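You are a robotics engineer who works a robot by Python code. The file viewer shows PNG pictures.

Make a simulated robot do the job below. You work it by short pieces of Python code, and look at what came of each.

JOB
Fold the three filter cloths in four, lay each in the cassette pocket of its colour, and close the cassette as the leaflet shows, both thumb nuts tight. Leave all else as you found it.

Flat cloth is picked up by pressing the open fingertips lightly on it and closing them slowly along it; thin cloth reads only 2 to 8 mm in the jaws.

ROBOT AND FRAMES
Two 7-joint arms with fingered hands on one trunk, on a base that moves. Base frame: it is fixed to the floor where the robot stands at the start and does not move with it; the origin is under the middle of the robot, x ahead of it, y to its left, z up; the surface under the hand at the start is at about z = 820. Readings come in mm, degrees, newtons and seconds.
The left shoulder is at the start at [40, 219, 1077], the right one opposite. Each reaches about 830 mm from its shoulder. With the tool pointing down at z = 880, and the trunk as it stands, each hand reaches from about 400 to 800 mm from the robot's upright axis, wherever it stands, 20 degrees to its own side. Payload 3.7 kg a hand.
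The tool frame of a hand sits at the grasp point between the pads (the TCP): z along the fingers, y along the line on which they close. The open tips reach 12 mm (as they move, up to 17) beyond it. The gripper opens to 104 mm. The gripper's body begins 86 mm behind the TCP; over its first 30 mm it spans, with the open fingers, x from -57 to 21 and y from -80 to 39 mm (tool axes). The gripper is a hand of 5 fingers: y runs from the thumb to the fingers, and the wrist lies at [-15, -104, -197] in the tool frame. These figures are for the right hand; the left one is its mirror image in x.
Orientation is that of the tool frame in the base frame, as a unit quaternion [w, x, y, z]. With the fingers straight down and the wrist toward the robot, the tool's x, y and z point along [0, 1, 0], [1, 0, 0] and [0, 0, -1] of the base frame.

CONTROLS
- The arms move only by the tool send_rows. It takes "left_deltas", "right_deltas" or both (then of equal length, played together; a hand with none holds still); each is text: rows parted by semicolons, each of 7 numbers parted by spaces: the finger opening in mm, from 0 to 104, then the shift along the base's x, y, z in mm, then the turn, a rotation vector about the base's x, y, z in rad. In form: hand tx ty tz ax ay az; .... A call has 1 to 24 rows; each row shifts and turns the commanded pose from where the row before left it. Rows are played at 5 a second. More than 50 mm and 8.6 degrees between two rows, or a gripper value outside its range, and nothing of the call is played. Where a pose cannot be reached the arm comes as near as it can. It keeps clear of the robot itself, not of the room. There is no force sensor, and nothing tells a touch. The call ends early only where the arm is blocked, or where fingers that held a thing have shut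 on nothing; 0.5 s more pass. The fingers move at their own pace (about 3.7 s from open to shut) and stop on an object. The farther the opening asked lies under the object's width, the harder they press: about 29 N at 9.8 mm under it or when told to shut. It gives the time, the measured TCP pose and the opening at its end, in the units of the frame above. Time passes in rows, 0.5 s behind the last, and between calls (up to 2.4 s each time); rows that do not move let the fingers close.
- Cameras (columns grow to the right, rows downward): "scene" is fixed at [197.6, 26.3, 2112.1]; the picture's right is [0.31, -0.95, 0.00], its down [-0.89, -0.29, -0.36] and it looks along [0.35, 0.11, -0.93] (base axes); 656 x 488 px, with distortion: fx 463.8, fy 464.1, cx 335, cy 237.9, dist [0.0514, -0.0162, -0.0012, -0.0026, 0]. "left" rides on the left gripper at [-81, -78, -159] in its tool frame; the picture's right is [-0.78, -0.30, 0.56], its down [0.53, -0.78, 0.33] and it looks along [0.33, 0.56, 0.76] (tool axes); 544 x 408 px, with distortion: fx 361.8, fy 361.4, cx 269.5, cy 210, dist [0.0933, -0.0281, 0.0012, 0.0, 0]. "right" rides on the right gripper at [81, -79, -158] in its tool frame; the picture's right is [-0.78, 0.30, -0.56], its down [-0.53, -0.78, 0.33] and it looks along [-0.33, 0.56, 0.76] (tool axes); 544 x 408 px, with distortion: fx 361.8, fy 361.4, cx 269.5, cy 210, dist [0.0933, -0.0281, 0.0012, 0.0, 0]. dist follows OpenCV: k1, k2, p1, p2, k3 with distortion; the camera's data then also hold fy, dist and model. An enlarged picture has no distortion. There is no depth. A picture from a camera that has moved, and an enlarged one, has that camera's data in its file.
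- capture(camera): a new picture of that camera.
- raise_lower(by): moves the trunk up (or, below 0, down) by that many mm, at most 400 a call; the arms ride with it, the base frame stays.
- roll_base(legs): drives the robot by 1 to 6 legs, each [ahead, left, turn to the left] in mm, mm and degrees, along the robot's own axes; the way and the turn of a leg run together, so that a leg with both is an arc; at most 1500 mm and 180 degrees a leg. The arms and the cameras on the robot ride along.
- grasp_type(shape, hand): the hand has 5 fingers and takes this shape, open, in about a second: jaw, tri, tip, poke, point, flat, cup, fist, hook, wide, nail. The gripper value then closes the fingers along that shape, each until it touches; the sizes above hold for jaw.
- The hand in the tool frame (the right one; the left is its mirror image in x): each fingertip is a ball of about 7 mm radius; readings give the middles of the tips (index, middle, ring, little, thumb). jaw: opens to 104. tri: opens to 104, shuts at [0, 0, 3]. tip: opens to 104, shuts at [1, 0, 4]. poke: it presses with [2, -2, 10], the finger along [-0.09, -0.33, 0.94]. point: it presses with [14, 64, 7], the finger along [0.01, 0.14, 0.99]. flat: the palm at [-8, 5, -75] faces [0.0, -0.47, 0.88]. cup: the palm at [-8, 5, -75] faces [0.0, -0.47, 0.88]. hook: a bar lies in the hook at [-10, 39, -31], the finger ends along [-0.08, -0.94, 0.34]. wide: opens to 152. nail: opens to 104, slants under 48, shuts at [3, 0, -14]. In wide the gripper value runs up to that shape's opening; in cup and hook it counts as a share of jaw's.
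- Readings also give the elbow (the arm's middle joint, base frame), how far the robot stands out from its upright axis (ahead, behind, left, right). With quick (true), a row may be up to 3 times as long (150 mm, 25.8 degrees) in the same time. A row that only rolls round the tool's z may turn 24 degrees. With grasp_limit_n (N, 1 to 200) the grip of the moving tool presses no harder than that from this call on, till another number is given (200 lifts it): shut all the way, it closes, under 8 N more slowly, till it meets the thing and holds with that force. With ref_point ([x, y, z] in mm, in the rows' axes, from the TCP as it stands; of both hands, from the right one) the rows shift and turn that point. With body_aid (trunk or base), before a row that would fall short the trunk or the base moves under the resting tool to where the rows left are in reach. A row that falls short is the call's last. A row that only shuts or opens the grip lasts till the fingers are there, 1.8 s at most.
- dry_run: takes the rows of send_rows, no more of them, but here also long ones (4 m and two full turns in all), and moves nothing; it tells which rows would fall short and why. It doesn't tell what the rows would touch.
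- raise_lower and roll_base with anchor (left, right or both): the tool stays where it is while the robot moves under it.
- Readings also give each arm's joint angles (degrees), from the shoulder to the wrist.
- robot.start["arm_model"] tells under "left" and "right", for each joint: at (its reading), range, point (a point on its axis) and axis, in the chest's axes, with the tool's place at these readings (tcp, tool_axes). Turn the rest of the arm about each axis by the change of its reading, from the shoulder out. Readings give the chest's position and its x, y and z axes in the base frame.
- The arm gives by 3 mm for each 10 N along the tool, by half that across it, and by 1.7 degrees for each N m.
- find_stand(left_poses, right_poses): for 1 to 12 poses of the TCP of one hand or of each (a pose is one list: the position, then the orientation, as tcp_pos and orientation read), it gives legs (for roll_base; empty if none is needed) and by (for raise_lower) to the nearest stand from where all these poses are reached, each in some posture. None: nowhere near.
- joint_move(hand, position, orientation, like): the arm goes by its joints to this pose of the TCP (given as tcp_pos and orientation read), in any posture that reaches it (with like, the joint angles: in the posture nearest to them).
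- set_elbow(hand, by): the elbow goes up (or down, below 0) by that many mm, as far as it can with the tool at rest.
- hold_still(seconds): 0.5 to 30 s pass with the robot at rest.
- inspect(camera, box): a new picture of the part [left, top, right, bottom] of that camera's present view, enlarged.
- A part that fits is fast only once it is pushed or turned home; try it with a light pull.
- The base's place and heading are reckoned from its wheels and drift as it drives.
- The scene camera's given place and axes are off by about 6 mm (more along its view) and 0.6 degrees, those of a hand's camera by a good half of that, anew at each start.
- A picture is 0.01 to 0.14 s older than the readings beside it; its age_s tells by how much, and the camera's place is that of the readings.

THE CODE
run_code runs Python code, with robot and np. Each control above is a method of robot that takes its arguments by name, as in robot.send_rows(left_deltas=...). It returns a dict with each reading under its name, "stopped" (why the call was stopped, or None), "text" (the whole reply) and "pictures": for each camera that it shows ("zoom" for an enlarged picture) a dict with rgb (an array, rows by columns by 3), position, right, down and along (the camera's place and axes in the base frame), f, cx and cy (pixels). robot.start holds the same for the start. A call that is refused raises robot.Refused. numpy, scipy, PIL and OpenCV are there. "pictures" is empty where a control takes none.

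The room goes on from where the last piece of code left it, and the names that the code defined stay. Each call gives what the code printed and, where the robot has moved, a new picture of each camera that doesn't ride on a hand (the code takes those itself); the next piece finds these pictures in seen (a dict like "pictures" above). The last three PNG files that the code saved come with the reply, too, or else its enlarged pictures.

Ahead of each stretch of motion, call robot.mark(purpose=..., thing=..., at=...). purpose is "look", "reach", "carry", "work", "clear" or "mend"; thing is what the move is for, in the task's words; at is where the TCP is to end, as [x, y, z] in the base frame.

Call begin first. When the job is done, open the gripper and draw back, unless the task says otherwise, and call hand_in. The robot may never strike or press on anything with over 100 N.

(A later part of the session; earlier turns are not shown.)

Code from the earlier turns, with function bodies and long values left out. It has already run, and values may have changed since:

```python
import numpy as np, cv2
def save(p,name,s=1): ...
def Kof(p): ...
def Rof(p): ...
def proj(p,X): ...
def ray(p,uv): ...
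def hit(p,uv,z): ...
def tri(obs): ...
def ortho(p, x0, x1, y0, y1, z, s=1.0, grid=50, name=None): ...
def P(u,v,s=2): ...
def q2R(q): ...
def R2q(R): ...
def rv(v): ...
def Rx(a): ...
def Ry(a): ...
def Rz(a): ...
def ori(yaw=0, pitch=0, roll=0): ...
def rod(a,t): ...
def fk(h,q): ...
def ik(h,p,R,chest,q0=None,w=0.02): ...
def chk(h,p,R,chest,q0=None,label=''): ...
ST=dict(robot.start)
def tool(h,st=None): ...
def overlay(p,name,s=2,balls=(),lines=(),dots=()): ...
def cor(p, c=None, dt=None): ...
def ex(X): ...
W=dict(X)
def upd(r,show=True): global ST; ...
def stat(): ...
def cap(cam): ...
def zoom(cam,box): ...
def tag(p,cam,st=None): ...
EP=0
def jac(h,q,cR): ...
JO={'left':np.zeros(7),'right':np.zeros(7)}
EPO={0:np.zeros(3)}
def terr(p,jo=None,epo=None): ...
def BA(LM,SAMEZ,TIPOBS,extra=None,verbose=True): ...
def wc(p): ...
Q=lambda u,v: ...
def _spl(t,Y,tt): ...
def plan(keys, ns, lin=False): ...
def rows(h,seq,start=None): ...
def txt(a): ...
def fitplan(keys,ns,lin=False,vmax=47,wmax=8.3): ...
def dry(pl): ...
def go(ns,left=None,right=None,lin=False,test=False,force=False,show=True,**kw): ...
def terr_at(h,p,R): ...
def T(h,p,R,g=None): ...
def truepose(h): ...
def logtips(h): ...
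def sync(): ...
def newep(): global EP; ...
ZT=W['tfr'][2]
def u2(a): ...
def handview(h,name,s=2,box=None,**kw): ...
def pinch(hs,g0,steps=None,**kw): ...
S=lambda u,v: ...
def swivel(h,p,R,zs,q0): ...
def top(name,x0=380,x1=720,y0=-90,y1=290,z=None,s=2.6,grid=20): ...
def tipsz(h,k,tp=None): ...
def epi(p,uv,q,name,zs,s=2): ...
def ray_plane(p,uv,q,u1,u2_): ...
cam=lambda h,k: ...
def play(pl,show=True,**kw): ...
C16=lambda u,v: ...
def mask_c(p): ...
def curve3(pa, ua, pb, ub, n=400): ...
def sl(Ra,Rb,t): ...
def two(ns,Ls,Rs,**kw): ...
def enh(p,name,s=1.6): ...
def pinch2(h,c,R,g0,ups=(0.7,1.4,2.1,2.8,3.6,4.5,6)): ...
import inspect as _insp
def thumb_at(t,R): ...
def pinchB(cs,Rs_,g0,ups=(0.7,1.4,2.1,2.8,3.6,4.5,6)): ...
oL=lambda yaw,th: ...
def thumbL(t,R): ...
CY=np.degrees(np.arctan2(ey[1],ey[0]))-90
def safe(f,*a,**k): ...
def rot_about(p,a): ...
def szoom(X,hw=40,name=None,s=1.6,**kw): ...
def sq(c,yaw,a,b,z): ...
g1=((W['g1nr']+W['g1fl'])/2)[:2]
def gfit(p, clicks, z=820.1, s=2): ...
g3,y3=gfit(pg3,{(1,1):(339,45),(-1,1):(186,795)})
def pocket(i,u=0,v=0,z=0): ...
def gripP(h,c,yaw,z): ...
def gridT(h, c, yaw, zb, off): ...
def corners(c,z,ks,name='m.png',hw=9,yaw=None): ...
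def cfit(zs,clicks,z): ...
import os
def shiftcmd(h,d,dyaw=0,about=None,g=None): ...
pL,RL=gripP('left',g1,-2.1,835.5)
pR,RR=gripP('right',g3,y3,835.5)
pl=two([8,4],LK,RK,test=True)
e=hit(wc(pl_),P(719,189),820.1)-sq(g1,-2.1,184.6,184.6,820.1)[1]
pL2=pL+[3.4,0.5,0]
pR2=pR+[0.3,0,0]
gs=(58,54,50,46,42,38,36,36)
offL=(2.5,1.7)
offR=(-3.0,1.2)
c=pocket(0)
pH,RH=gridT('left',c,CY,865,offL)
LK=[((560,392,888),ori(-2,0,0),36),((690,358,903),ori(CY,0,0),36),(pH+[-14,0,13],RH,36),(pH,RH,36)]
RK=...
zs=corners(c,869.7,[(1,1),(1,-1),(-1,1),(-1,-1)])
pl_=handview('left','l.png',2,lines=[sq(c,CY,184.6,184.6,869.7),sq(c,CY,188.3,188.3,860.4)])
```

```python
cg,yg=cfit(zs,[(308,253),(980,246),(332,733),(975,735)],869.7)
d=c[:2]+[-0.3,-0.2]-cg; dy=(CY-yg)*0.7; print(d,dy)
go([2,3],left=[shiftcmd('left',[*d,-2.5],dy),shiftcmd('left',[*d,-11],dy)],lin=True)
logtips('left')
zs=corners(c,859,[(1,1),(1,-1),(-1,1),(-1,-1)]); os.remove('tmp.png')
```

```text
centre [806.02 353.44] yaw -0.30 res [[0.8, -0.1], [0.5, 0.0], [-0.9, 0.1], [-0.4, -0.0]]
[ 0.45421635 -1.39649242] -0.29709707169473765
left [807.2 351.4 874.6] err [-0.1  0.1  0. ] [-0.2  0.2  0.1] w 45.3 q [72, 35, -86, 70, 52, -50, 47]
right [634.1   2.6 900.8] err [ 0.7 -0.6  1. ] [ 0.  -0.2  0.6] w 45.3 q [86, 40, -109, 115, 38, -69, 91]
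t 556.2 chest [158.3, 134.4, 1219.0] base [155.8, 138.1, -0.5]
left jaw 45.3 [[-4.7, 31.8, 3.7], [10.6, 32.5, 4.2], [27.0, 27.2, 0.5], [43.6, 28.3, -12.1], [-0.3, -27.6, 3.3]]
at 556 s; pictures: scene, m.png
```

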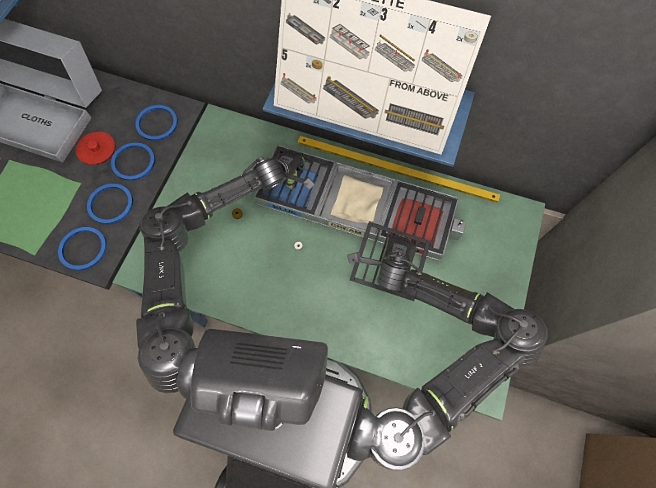

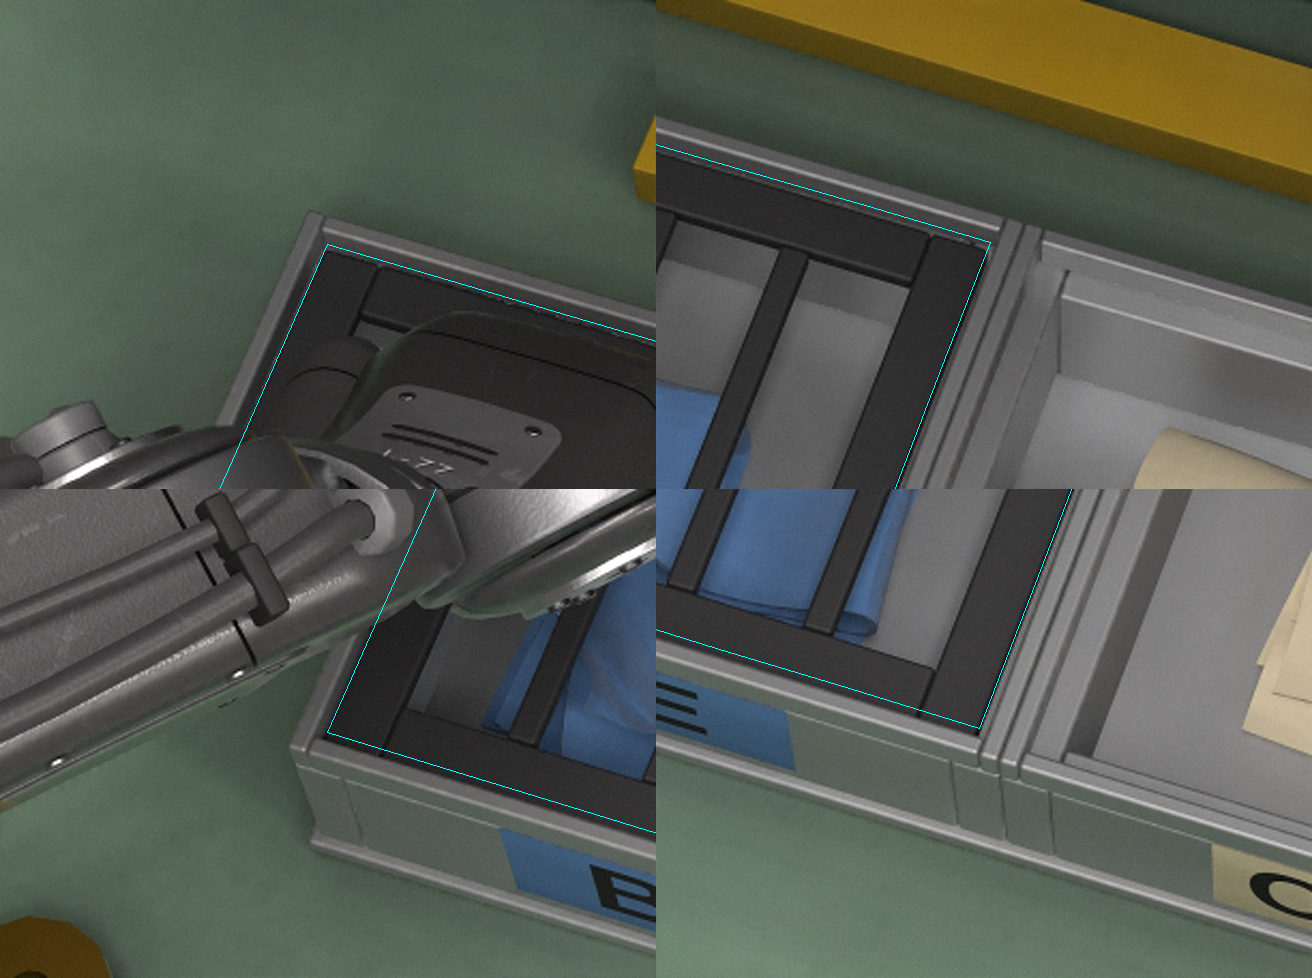

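```python
robot.mark(purpose='clear',thing='grid (blue pocket)',at=[725,405,915])
go([3,3],left=[shiftcmd('left',[0,0,-0.5],0,g=62),shiftcmd('left',[-2,0,30],0,g=66)],lin=True)
robot.mark(purpose='carry',thing='grid (cream pocket)',at=[803,159,875])
c=pocket(1); pH,RH=gridT('right',c,CY-0.5,865,offR)
LK=[((750,395,915),ori(-2,0,0),56),((722,410,917),ori(-2,2,0),46),((720,412,917),ori(-2,2,0),44)]
RK=[((705,105,903),ori(CY,0,0),36),(pH+[-14,-2,13],RH,36),(pH,RH,36)]
two([4,4,2],LK,RK); logtips('right')
zs=corners(c,869.7,[(1,1),(1,-1),(-1,1),(-1,-1)]); os.remove('tmp.png')
pr=handview('right','r.png',2,lines=[sq(c,CY,184.6,184.6,869.7),sq(c,CY,188.3,188.3,860.4)])
```

```text
left [804.5 351.1 905.2] err [-0.8 -0.2  0.6] [-0.2  0.2  0.3] w 65.7 q [74, 37, -85, 73, 53, -54, 47]
right [634.    2.6 900.8] err [ 0.6 -0.6  1. ] [ 0.  -0.2  0.6] w 45.3 q [86, 40, -109, 115, 38, -69, 91]
t 558.5 chest [158.0, 134.4, 1219.0] base [155.8, 138.1, -0.5]
left [721.7 415.  918.5] err [-0.1  0.4  0.8] [-0.1  0.3  0.3] w 44.0 q [72, 57, -85, 98, 49, -54, 52]
right [807.  152.3 882.9] err [ 1.2 -0.9  0.8] [ 0.  -0.2  0.6] w 44.3 q [80, 0, -102, 50, 54, -55, 68]
t 561.6 chest [158.4, 136.0, 1218.9] base [155.8, 138.1, -0.5]
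right jaw 44.3 [[6.5, 30.7, 3.4], [-11.2, 31.6, 4.4], [-27.1, 26.1, 1.0], [-42.6, 27.7, -11.2], [-0.9, -27.7, 3.3]]
at 562 s; pictures: scene, m.png, r.png
```

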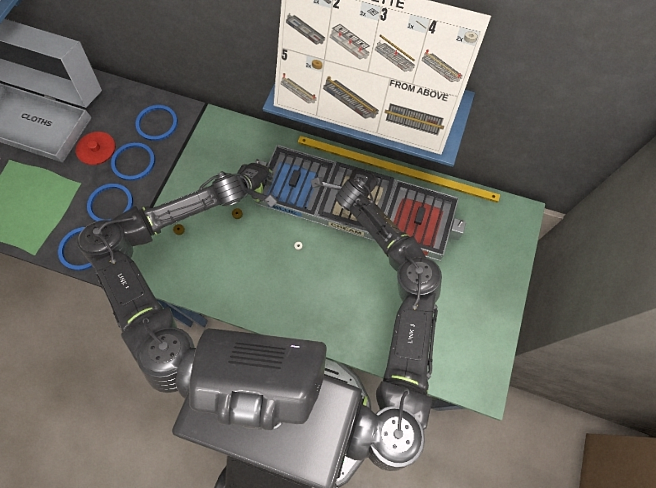

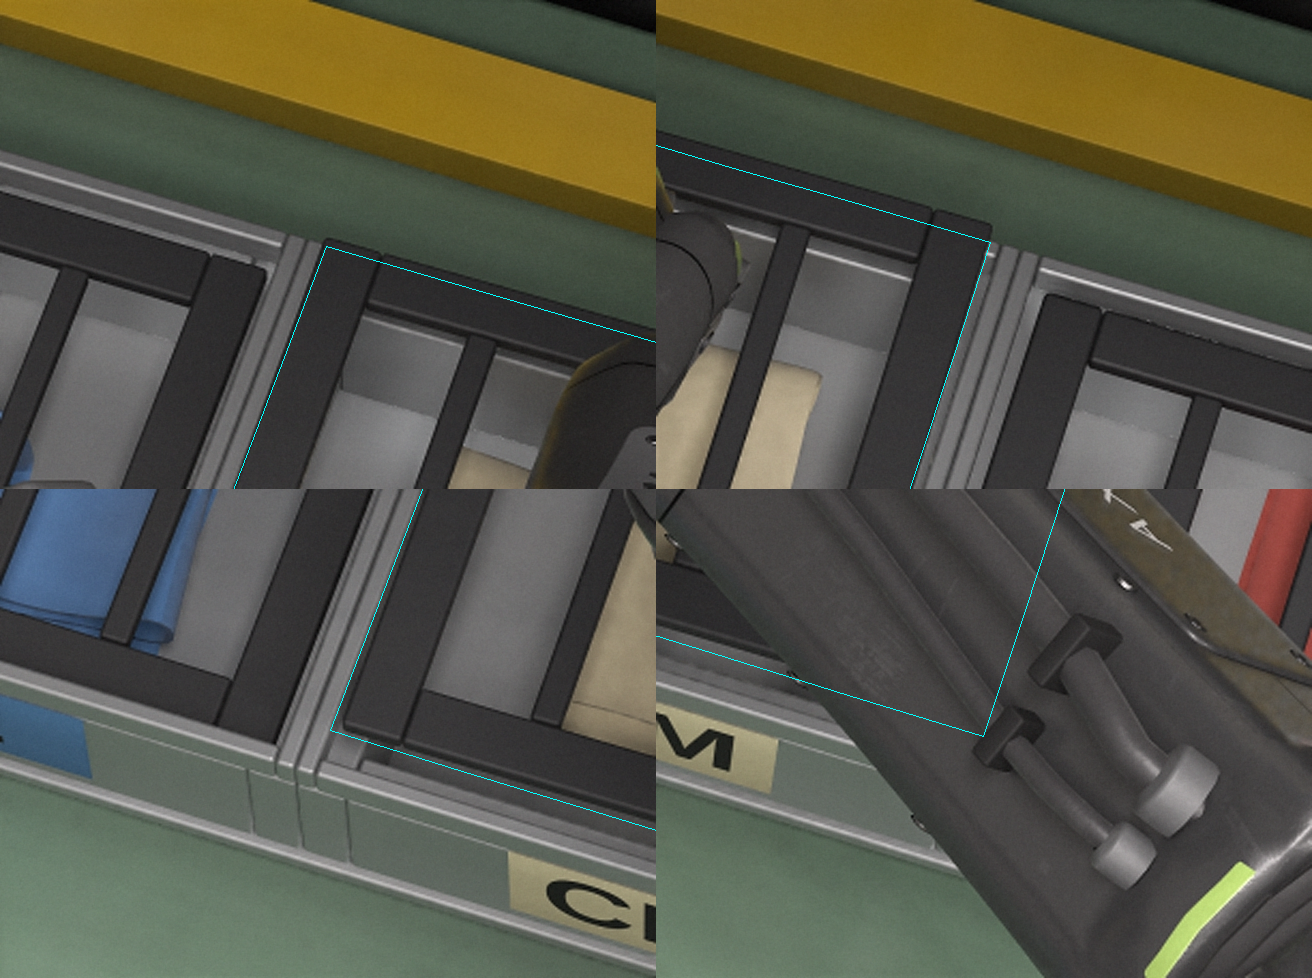

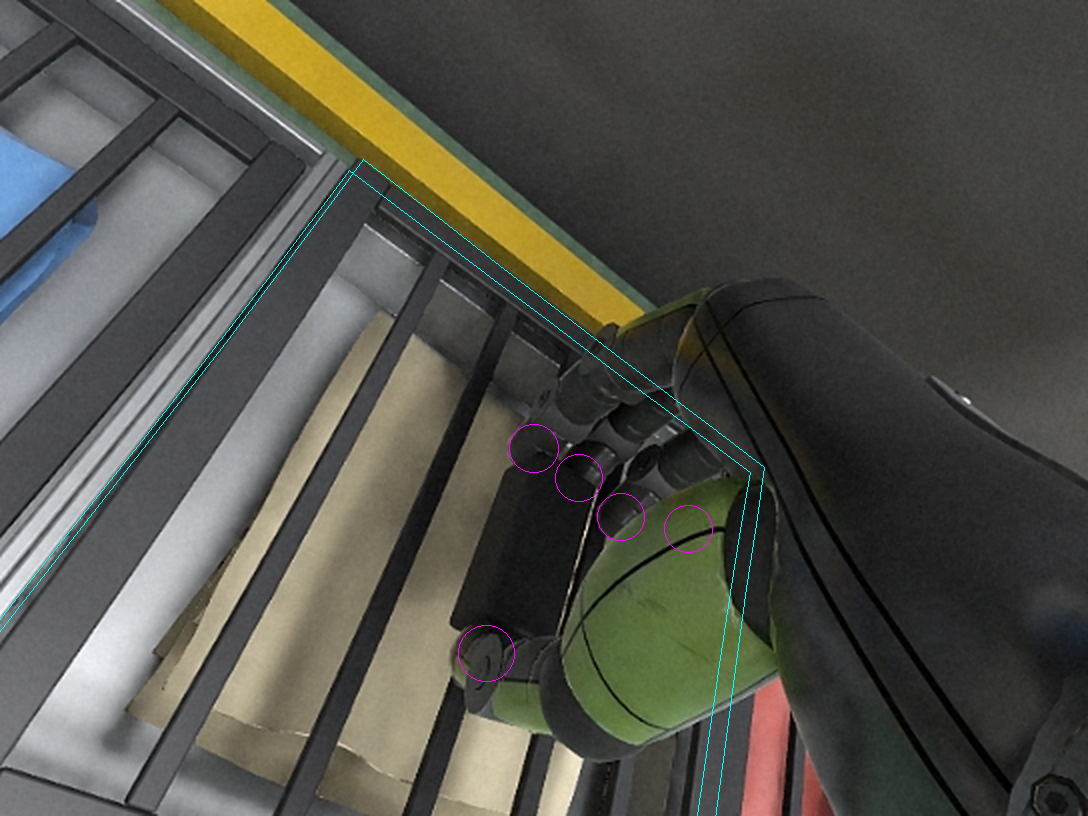

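```python
cg,yg=cfit(zs,[(326,238),(993,226),(342,723),None],870.5)
d=c[:2]+[-0.5,-0.2]-cg; dy=(CY-yg)*0.8; print(d,dy)
go([2,3],right=[shiftcmd('right',[*d,-2.5],dy),shiftcmd('right',[*d,-11.8],dy)],lin=True)
logtips('right')
zs=corners(c,859,[(1,1),(1,-1),(-1,1),(-1,-1)]); os.remove('tmp.png')
```

```text
centre [806.78 155.72] yaw -0.12 res [[0.2, -0.2], [0.2, -0.0], [-0.4, 0.2]]
[-2.97695676  0.34297773] -0.4823593111334997
left [721.7 414.2 918.4] err [-0.1 -0.4  0.7] [-0.1  0.3  0.3] w 44.0 q [72, 57, -85, 98, 49, -54, 52]
right [803.5 153.5 871. ] err [0.7 0.  0.7] [ 0.  -0.2  0.6] w 44.3 q [79, -1, -102, 49, 53, -55, 69]
t 563.1 chest [158.4, 136.1, 1218.9] base [155.8, 138.1, -0.5]
right jaw 44.3 [[6.5, 30.7, 3.4], [-11.2, 31.6, 4.4], [-27.1, 26.1, 1.0], [-42.6, 27.7, -11.2], [-0.9, -27.7, 3.3]]
at 563 s; pictures: scene, m.png
```

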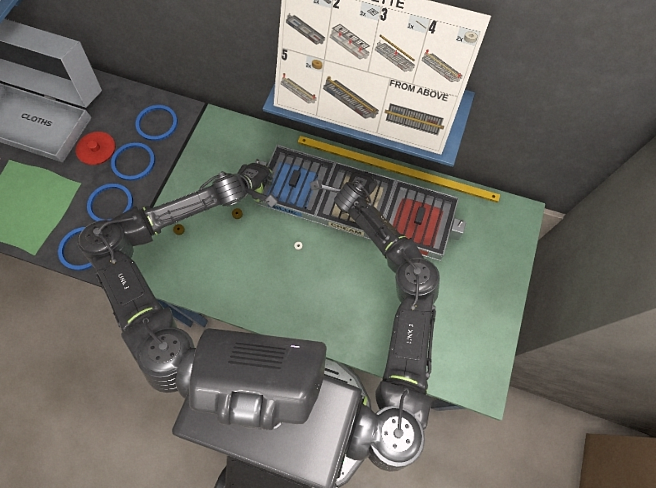

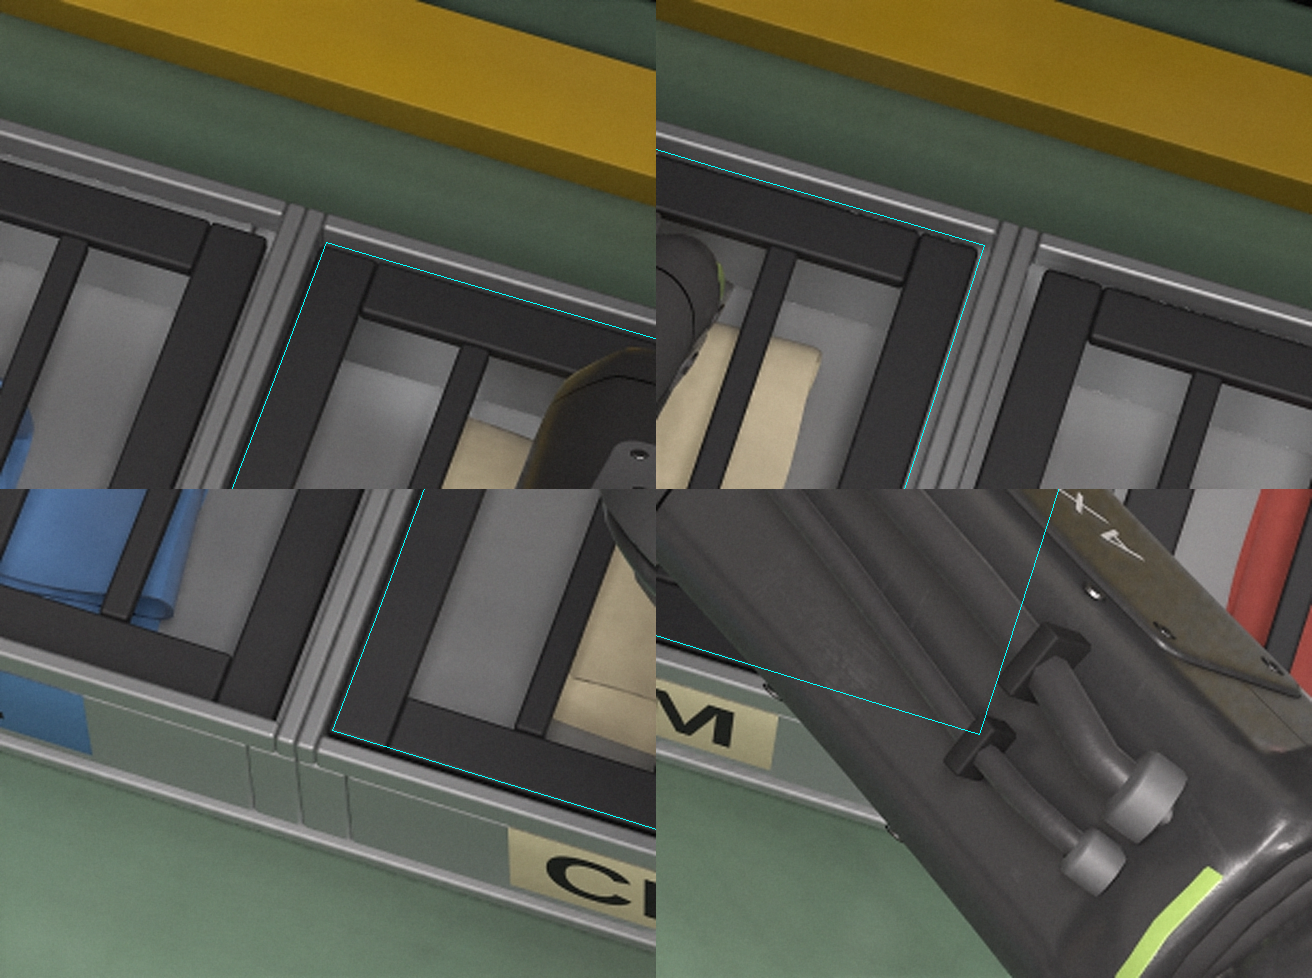

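```python
robot.mark(purpose='clear',thing='grid (cream pocket)',at=[715,-60,920])
go([1,3,3],right=[shiftcmd('right',[0,0,-1.5],0),shiftcmd('right',[0,0,-1.5],0,g=62),shiftcmd('right',[-2,0,31],0,g=66)],lin=True)
go([3,4],right=[T('right',(765,95,915),ori(0,2,0),56),T('right',(715,-70,920),ori(0,4,0),44)])
top('t.png',680,1000,-290,520,z=858,s=1.7)
pz=zoom('scene',[270,0,495,165]); save(pz,'leaf.png',2)
print(robot.start['arm_model']['right']['point'], ST['chest position'])
```

```text
left [721.6 414.3 918.4] err [-0.2 -0.3  0.7] [-0.1  0.3  0.3] w 44.0 q [72, 57, -85, 98, 49, -54, 52]
right [801.6 152.8 902.1] err [ 0.8 -0.7  0.8] [ 0.  -0.2  0.6] w 66.3 q [82, 1, -101, 54, 54, -59, 69]
t 565.5 chest [158.1, 136.1, 1218.9] base [155.8, 138.1, -0.5]
left [721.6 413.8 918.5] err [-0.2 -0.8  0.8] [-0.1  0.2  0.3] w 44.0 q [72, 57, -86, 97, 49, -53, 52]
right [715.9 -76.2 917.9] err [-0.  -0.8  1.3] [-0.1 -0.1  0.3] w 44.3 q [87, 47, -107, 101, 42, -54, 75]
t 567.6 chest [157.2, 134.4, 1220.2] base [155.8, 138.1, -0.5]
[[38.6, -152.4, 0.4], [38.6, -221.0, 0.3], [124.2, -252.1, 27.7], [329.6, -306.1, 95.4], [339.9, -211.6, 107.6], [321.8, -13.7, 119.0], [354.9, -13.9, 75.1]] [157.2, 134.4, 1220.2]
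at 568 s; pictures: scene, t.png, leaf.png
```

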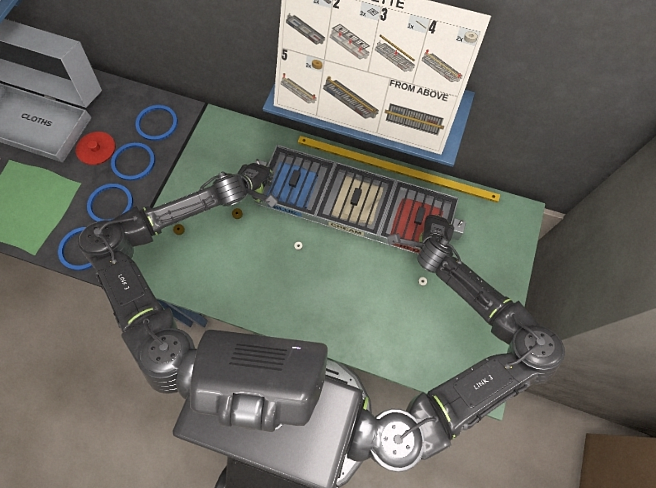

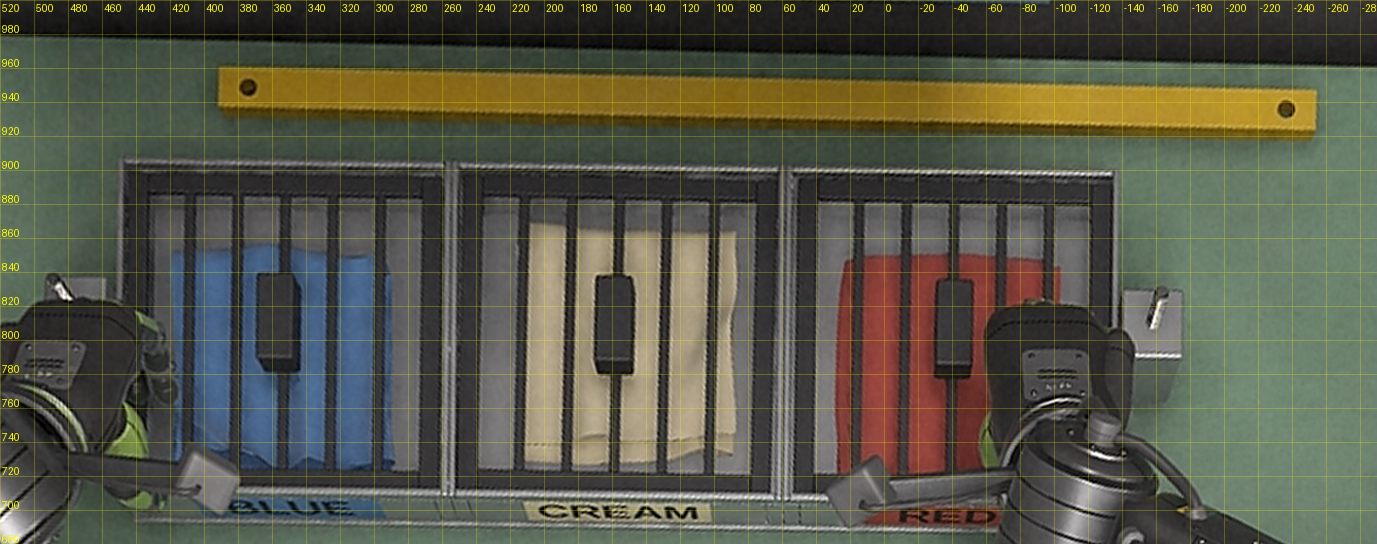

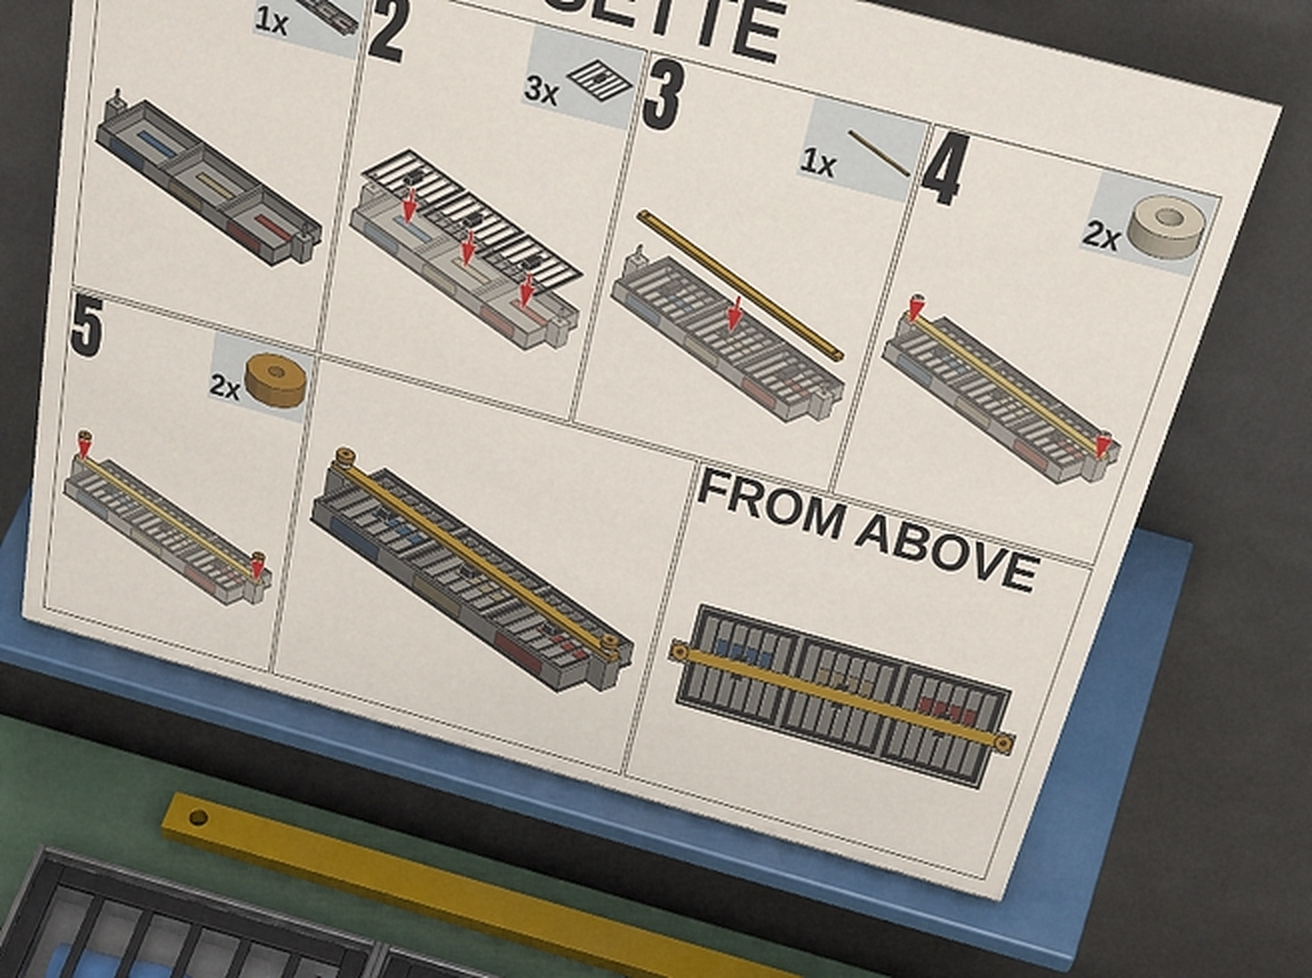

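```python
pbl=szoom([968,382,826],10,'a.png',1.6); pbr=szoom([954.5,-243.5,826],10,'b.png',1.6)
pw=zoom('scene',[440,140,600,260]); save(pw,'w.png',2)
```

```text
at 568 s; pictures: a.png, b.png, w.png
```

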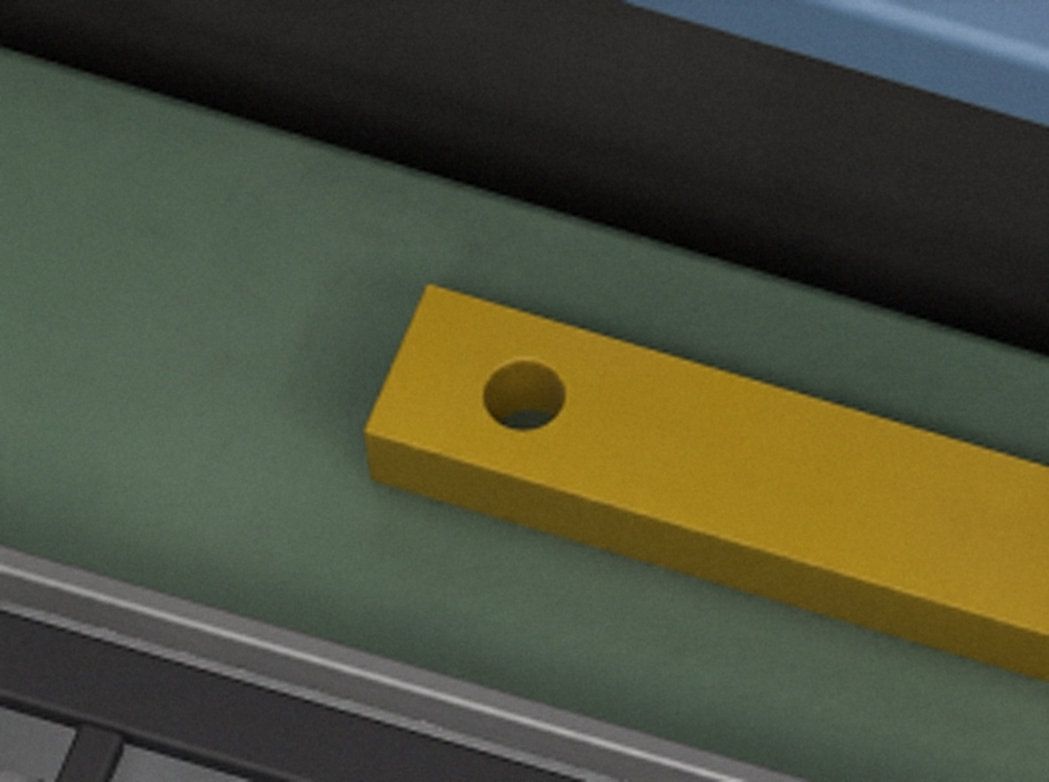

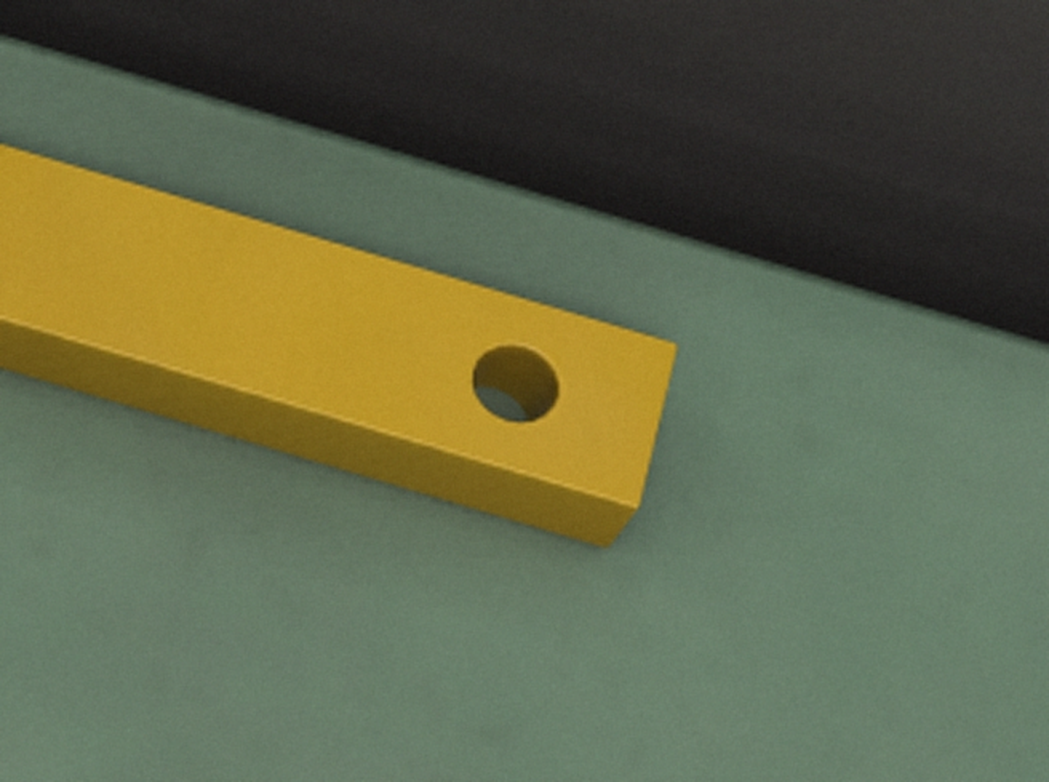

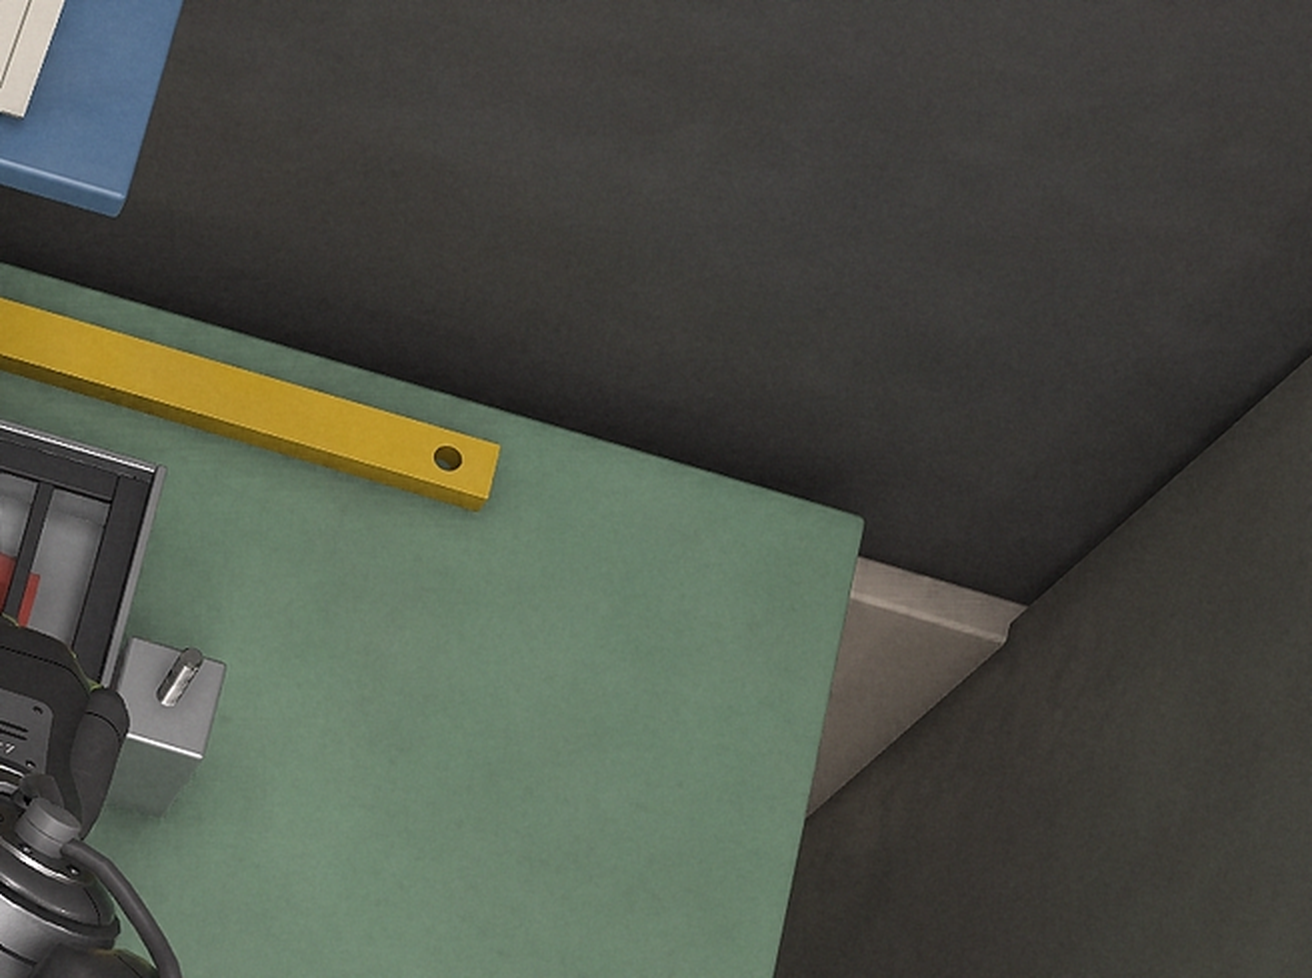

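```python
zb=826.4
H=lambda p,u,v,z=zb: hit(wc(p),S(u,v),z)
hL=H(pbl,524,395); hR=H(pbr,516,383); print(hL,hR,np.linalg.norm(hL-hR), np.linalg.norm(W['sLt']-W['sRt']))
print('hole dia',np.linalg.norm(H(pbl,483,395)-H(pbl,566,395)),np.linalg.norm(H(pbr,472,381)-H(pbr,560,385)))
print('ends',H(pbl,428,284),H(pbl,365,430),H(pbl,374,481,ZT),H(pbr,677,344),H(pbr,639,507),H(pbr,608,548,ZT))
print('wall foot',[hit(wc(pw),P(*c),z).round(0) for c,z in [((852,594),0),((1000,640),0),((852,580),0),((858,556),70),((858,556),100),((1025,606),80)]])
print('table far',H(pbl,0,45,ZT),H(pbr,1048,343,ZT))
print('stud dia',np.linalg.norm(hit(wc(zs_:=szoom(W['sRt'],10,'a.png',1.6)),(300,244),913.5)-hit(wc(zs_),(356,244),913.5))/56,'mm per px')
```

```text
[967.2596752  382.12155072 826.4       ] [ 954.11489173 -243.75325589  826.4       ] 626.012826445195 623.6303911773552
hole dia 10.829409801442074 10.8482536603325
ends [979.50239005 399.69798755 826.4       ] [955.9045677  400.10013095 826.4       ] [955.4043723  399.56496027 815.38248229] [ 965.54062231 -261.76439799  826.4       ] [ 941.87716248 -261.39678927  826.4       ] [ 941.49879752 -261.19582106  815.38248229]
wall foot [array([1425., -668.,    0.]), array([1422., -758.,    0.]), array([1435., -666.,    0.]), array([1410., -644.,   70.]), array([1393., -635.,  100.]), array([1402., -740.,   80.])]
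table far [1004.16131587  469.65944081  815.38248229] [ 986.42920312 -308.37271376  815.38248229]
stud dia 0.18112747751543726 mm per px
at 568 s; pictures: a.png
```

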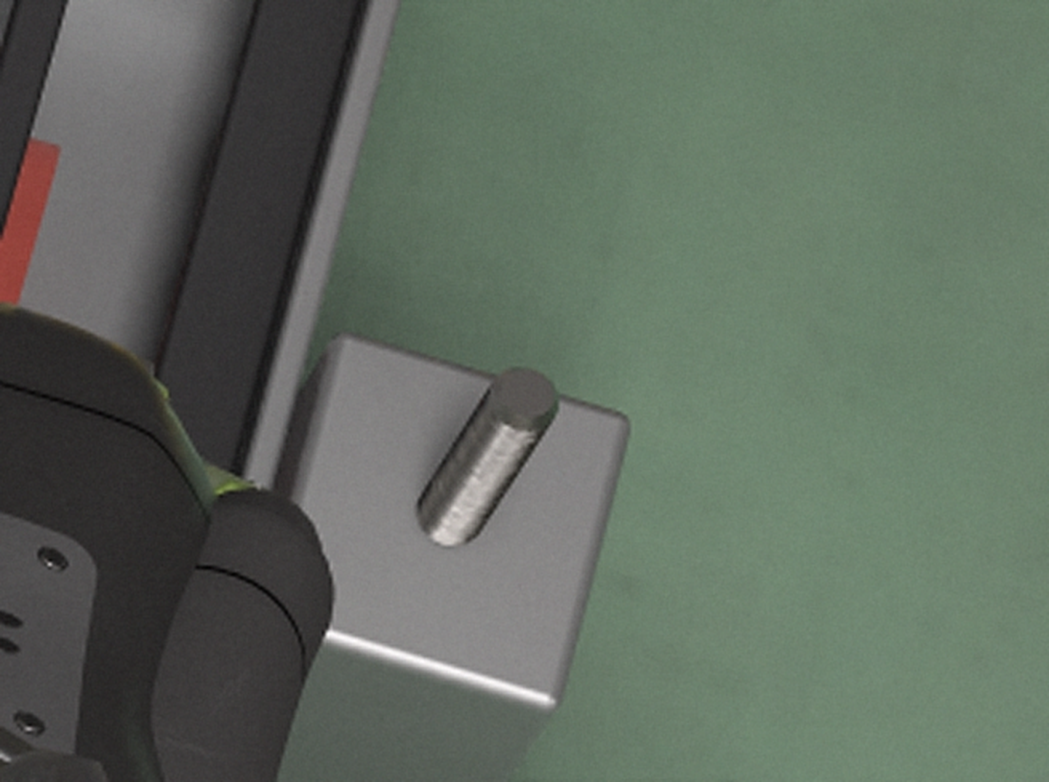

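```python
print([l for l in robot.hold_still.__doc__.split('\n')] if robot.hold_still.__doc__ else '')
print({k:v for k,v in ST.items() if 'stand' in k})
bc=(hL+hR)/2; by=np.degrees(np.arctan2(*(hL-hR)[1::-1]))-90; print(bc,by)
q0=[80,20,-85,60,60,-60,45]
for bx in (200,212):
  for cz in (1030,1080,1130):
    ch=[bx,290,cz]
    chk('right',[961,78,828],ori(by,2,0),ch,q0,'%d %d'%(bx,cz))
    chk('right',[961,78,880],ori(by,2,0),ch,q0,'%d %d'%(bx,cz))
    chk('right',[804,165,932],ori(by,2,0),ch,q0,'%d %d'%(bx,cz))
```

```text
{'stands out': [630.0, 300.0, 540.0, 510.0]}
[960.68728347  69.18414742 826.4       ] -1.2031637985221266
200 1030 right [961, 78, 828] err 0.1 q [ 86.   5. -59.  11.  55. -53.   7.] marg 9 j4 elb [ 556.   59. 1021.]
200 1030 right [961, 78, 880] err 1.0 q [ 92.   4. -60.   8.  57. -57.   5.] marg 6 j4 elb [ 556.   67. 1052.]
200 1030 right [804, 165, 932] err 0.0 q [ 95.  31. -81.  87.  61. -81.  57.] marg 34 j6 elb [ 520.  -76. 1061.]
200 1080 right [961, 78, 828] err 2.1 q [ 83.   4. -71.   8.  67. -47.   6.] marg 6 j4 elb [ 555.   67. 1049.]
200 1080 right [961, 78, 880] err 0.1 q [ 87.   5. -60.  11.  55. -54.   7.] marg 9 j4 elb [ 556.   58. 1071.]
200 1080 right [804, 165, 932] err 0.0 q [ 92.  32. -85.  89.  58. -76.  61.] marg 39 j6 elb [ 518.  -81. 1094.]
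200 1130 right [961, 78, 828] err 8.1 q [ 79.   4. -80.   8.  75. -41.   7.] marg 6 j4 elb [ 551.   67. 1074.]
200 1130 right [961, 78, 880] err 2.0 q [ 83.   4. -71.   8.  67. -47.   6.] marg 6 j4 elb [ 555.   67. 1101.]
200 1130 right [804, 165, 932] err 0.0 q [ 86.  32. -85.  90.  52. -73.  63.] marg 42 j6 elb [ 517.  -82. 1110.]
212 1030 right [961, 78, 828] err 0.0 q [ 84.  14. -68.  31.  58. -57.  19.] marg 29 j4 elb [ 562.   10. 1004.]
212 1030 right [961, 78, 880] err 0.0 q [ 88.  13. -66.  29.  58. -62.  17.] marg 27 j4 elb [ 564.   15. 1030.]
212 1030 right [804, 165, 932] err 0.0 q [ 97.  32. -83.  90.  63. -81.  60.] marg 34 j6 elb [ 527.  -83. 1069.]
212 1080 right [961, 78, 828] err 0.0 q [ 79.  13. -67.  28.  56. -52.  18.] marg 26 j4 elb [ 560.   18. 1030.]
212 1080 right [961, 78, 880] err 0.0 q [ 84.  14. -68.  31.  57. -58.  19.] marg 29 j4 elb [ 562.   11. 1054.]
212 1080 right [804, 165, 932] err 0.0 q [ 90.  33. -82.  92.  57. -79.  62.] marg 36 j6 elb [ 528.  -87. 1085.]
212 1130 right [961, 78, 828] err 0.0 q [ 76.   8. -68.  18.  58. -45.  14.] marg 16 j4 elb [ 560.   41. 1063.]
212 1130 right [961, 78, 880] err 0.0 q [ 79.  13. -66.  28.  55. -53.  18.] marg 26 j4 elb [ 560.   18. 1079.]
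212 1130 right [804, 165, 932] err 0.0 q [ 86.  33. -85.  93.  52. -74.  65.] marg 41 j6 elb [ 526.  -89. 1113.]
at 568 s; pictures: none, as the robot has not moved
```

```python
robot.mark(purpose='reach',thing='yellow bar',at=[961,78,828])
r=robot.raise_lower(by=-115,anchor='both'); upd(r,False); sync(); stat()
r=robot.roll_base(legs=[[46,150,3.5]]); upd(r,False); sync(); newep(); stat(); print(r['text'][:600])
pr=handview('right','r.png',2,dots=[W['cfl'],W['cnl'],W['sLt'],hL,hR,pocket(1,94,98,860.4),pocket(1,-94,98,860.4)],lines=[sq(pocket(i),CY,48,21,877.5) for i in range(3)])
pl_=handview('left','l.png',2,dots=[W['cfl'],W['cnl'],W['sLt'],W['sLb'],hL,hR],lines=[sq(pocket(i),CY,48,21,877.5) for i in range(3)])
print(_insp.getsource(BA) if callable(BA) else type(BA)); print(EPO[EP],JO)
```

```text
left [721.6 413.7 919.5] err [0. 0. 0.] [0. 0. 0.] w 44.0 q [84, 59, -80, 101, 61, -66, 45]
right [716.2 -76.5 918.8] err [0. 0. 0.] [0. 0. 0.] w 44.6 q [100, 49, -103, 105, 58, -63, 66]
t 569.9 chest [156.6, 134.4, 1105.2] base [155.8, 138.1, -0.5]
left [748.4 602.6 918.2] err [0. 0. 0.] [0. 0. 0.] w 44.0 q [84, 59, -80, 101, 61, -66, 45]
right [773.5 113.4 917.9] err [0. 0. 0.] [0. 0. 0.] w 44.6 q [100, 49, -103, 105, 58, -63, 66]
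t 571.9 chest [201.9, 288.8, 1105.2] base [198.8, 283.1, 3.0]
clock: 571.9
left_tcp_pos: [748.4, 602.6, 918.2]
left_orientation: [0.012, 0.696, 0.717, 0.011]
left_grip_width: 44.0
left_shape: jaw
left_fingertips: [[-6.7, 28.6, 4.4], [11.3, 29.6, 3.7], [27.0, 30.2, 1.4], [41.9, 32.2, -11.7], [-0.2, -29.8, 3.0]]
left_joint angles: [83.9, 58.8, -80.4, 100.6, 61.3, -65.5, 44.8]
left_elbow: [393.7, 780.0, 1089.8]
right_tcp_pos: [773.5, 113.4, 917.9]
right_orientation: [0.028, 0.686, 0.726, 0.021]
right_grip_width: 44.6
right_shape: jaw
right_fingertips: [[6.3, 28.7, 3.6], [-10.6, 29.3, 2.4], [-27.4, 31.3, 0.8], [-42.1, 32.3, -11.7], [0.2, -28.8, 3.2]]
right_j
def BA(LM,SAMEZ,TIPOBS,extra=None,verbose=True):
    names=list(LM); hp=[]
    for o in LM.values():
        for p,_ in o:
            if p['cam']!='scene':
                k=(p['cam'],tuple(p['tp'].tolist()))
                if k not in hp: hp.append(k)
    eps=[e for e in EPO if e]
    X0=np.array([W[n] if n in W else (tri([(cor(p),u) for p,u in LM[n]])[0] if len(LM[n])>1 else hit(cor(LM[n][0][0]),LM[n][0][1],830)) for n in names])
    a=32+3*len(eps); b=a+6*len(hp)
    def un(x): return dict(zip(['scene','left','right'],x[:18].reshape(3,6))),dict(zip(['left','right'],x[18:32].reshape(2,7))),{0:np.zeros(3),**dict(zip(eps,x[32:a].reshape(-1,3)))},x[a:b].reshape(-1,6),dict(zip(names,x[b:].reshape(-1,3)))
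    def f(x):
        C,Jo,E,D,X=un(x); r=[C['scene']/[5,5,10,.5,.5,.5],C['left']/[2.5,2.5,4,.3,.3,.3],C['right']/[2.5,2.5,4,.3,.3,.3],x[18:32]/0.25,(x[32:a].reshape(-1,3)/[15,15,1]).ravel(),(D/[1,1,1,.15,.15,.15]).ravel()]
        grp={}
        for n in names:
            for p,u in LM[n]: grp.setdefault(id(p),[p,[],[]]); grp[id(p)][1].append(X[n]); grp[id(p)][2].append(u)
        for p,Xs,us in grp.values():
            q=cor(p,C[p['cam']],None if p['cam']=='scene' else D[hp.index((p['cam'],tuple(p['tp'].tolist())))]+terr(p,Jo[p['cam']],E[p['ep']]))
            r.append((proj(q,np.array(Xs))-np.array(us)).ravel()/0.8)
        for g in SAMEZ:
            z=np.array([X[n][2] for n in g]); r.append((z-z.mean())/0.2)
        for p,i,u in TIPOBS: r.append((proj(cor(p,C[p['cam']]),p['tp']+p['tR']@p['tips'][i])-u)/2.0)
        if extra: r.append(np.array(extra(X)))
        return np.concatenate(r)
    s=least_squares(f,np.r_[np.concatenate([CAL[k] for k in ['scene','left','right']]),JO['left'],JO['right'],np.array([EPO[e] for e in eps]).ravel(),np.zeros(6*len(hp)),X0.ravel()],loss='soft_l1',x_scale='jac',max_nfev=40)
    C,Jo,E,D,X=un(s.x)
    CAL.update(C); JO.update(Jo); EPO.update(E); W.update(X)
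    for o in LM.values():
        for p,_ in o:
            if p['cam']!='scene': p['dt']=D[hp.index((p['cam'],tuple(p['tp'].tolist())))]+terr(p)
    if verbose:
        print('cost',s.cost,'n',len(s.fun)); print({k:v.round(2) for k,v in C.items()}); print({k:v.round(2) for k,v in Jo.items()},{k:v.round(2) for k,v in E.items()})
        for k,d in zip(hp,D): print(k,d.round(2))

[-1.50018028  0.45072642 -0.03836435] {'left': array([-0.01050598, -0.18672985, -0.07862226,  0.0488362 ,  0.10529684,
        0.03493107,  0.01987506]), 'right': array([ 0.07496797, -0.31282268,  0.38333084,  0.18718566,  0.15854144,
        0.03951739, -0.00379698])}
at 572 s; pictures: scene, r.png, l.png
```

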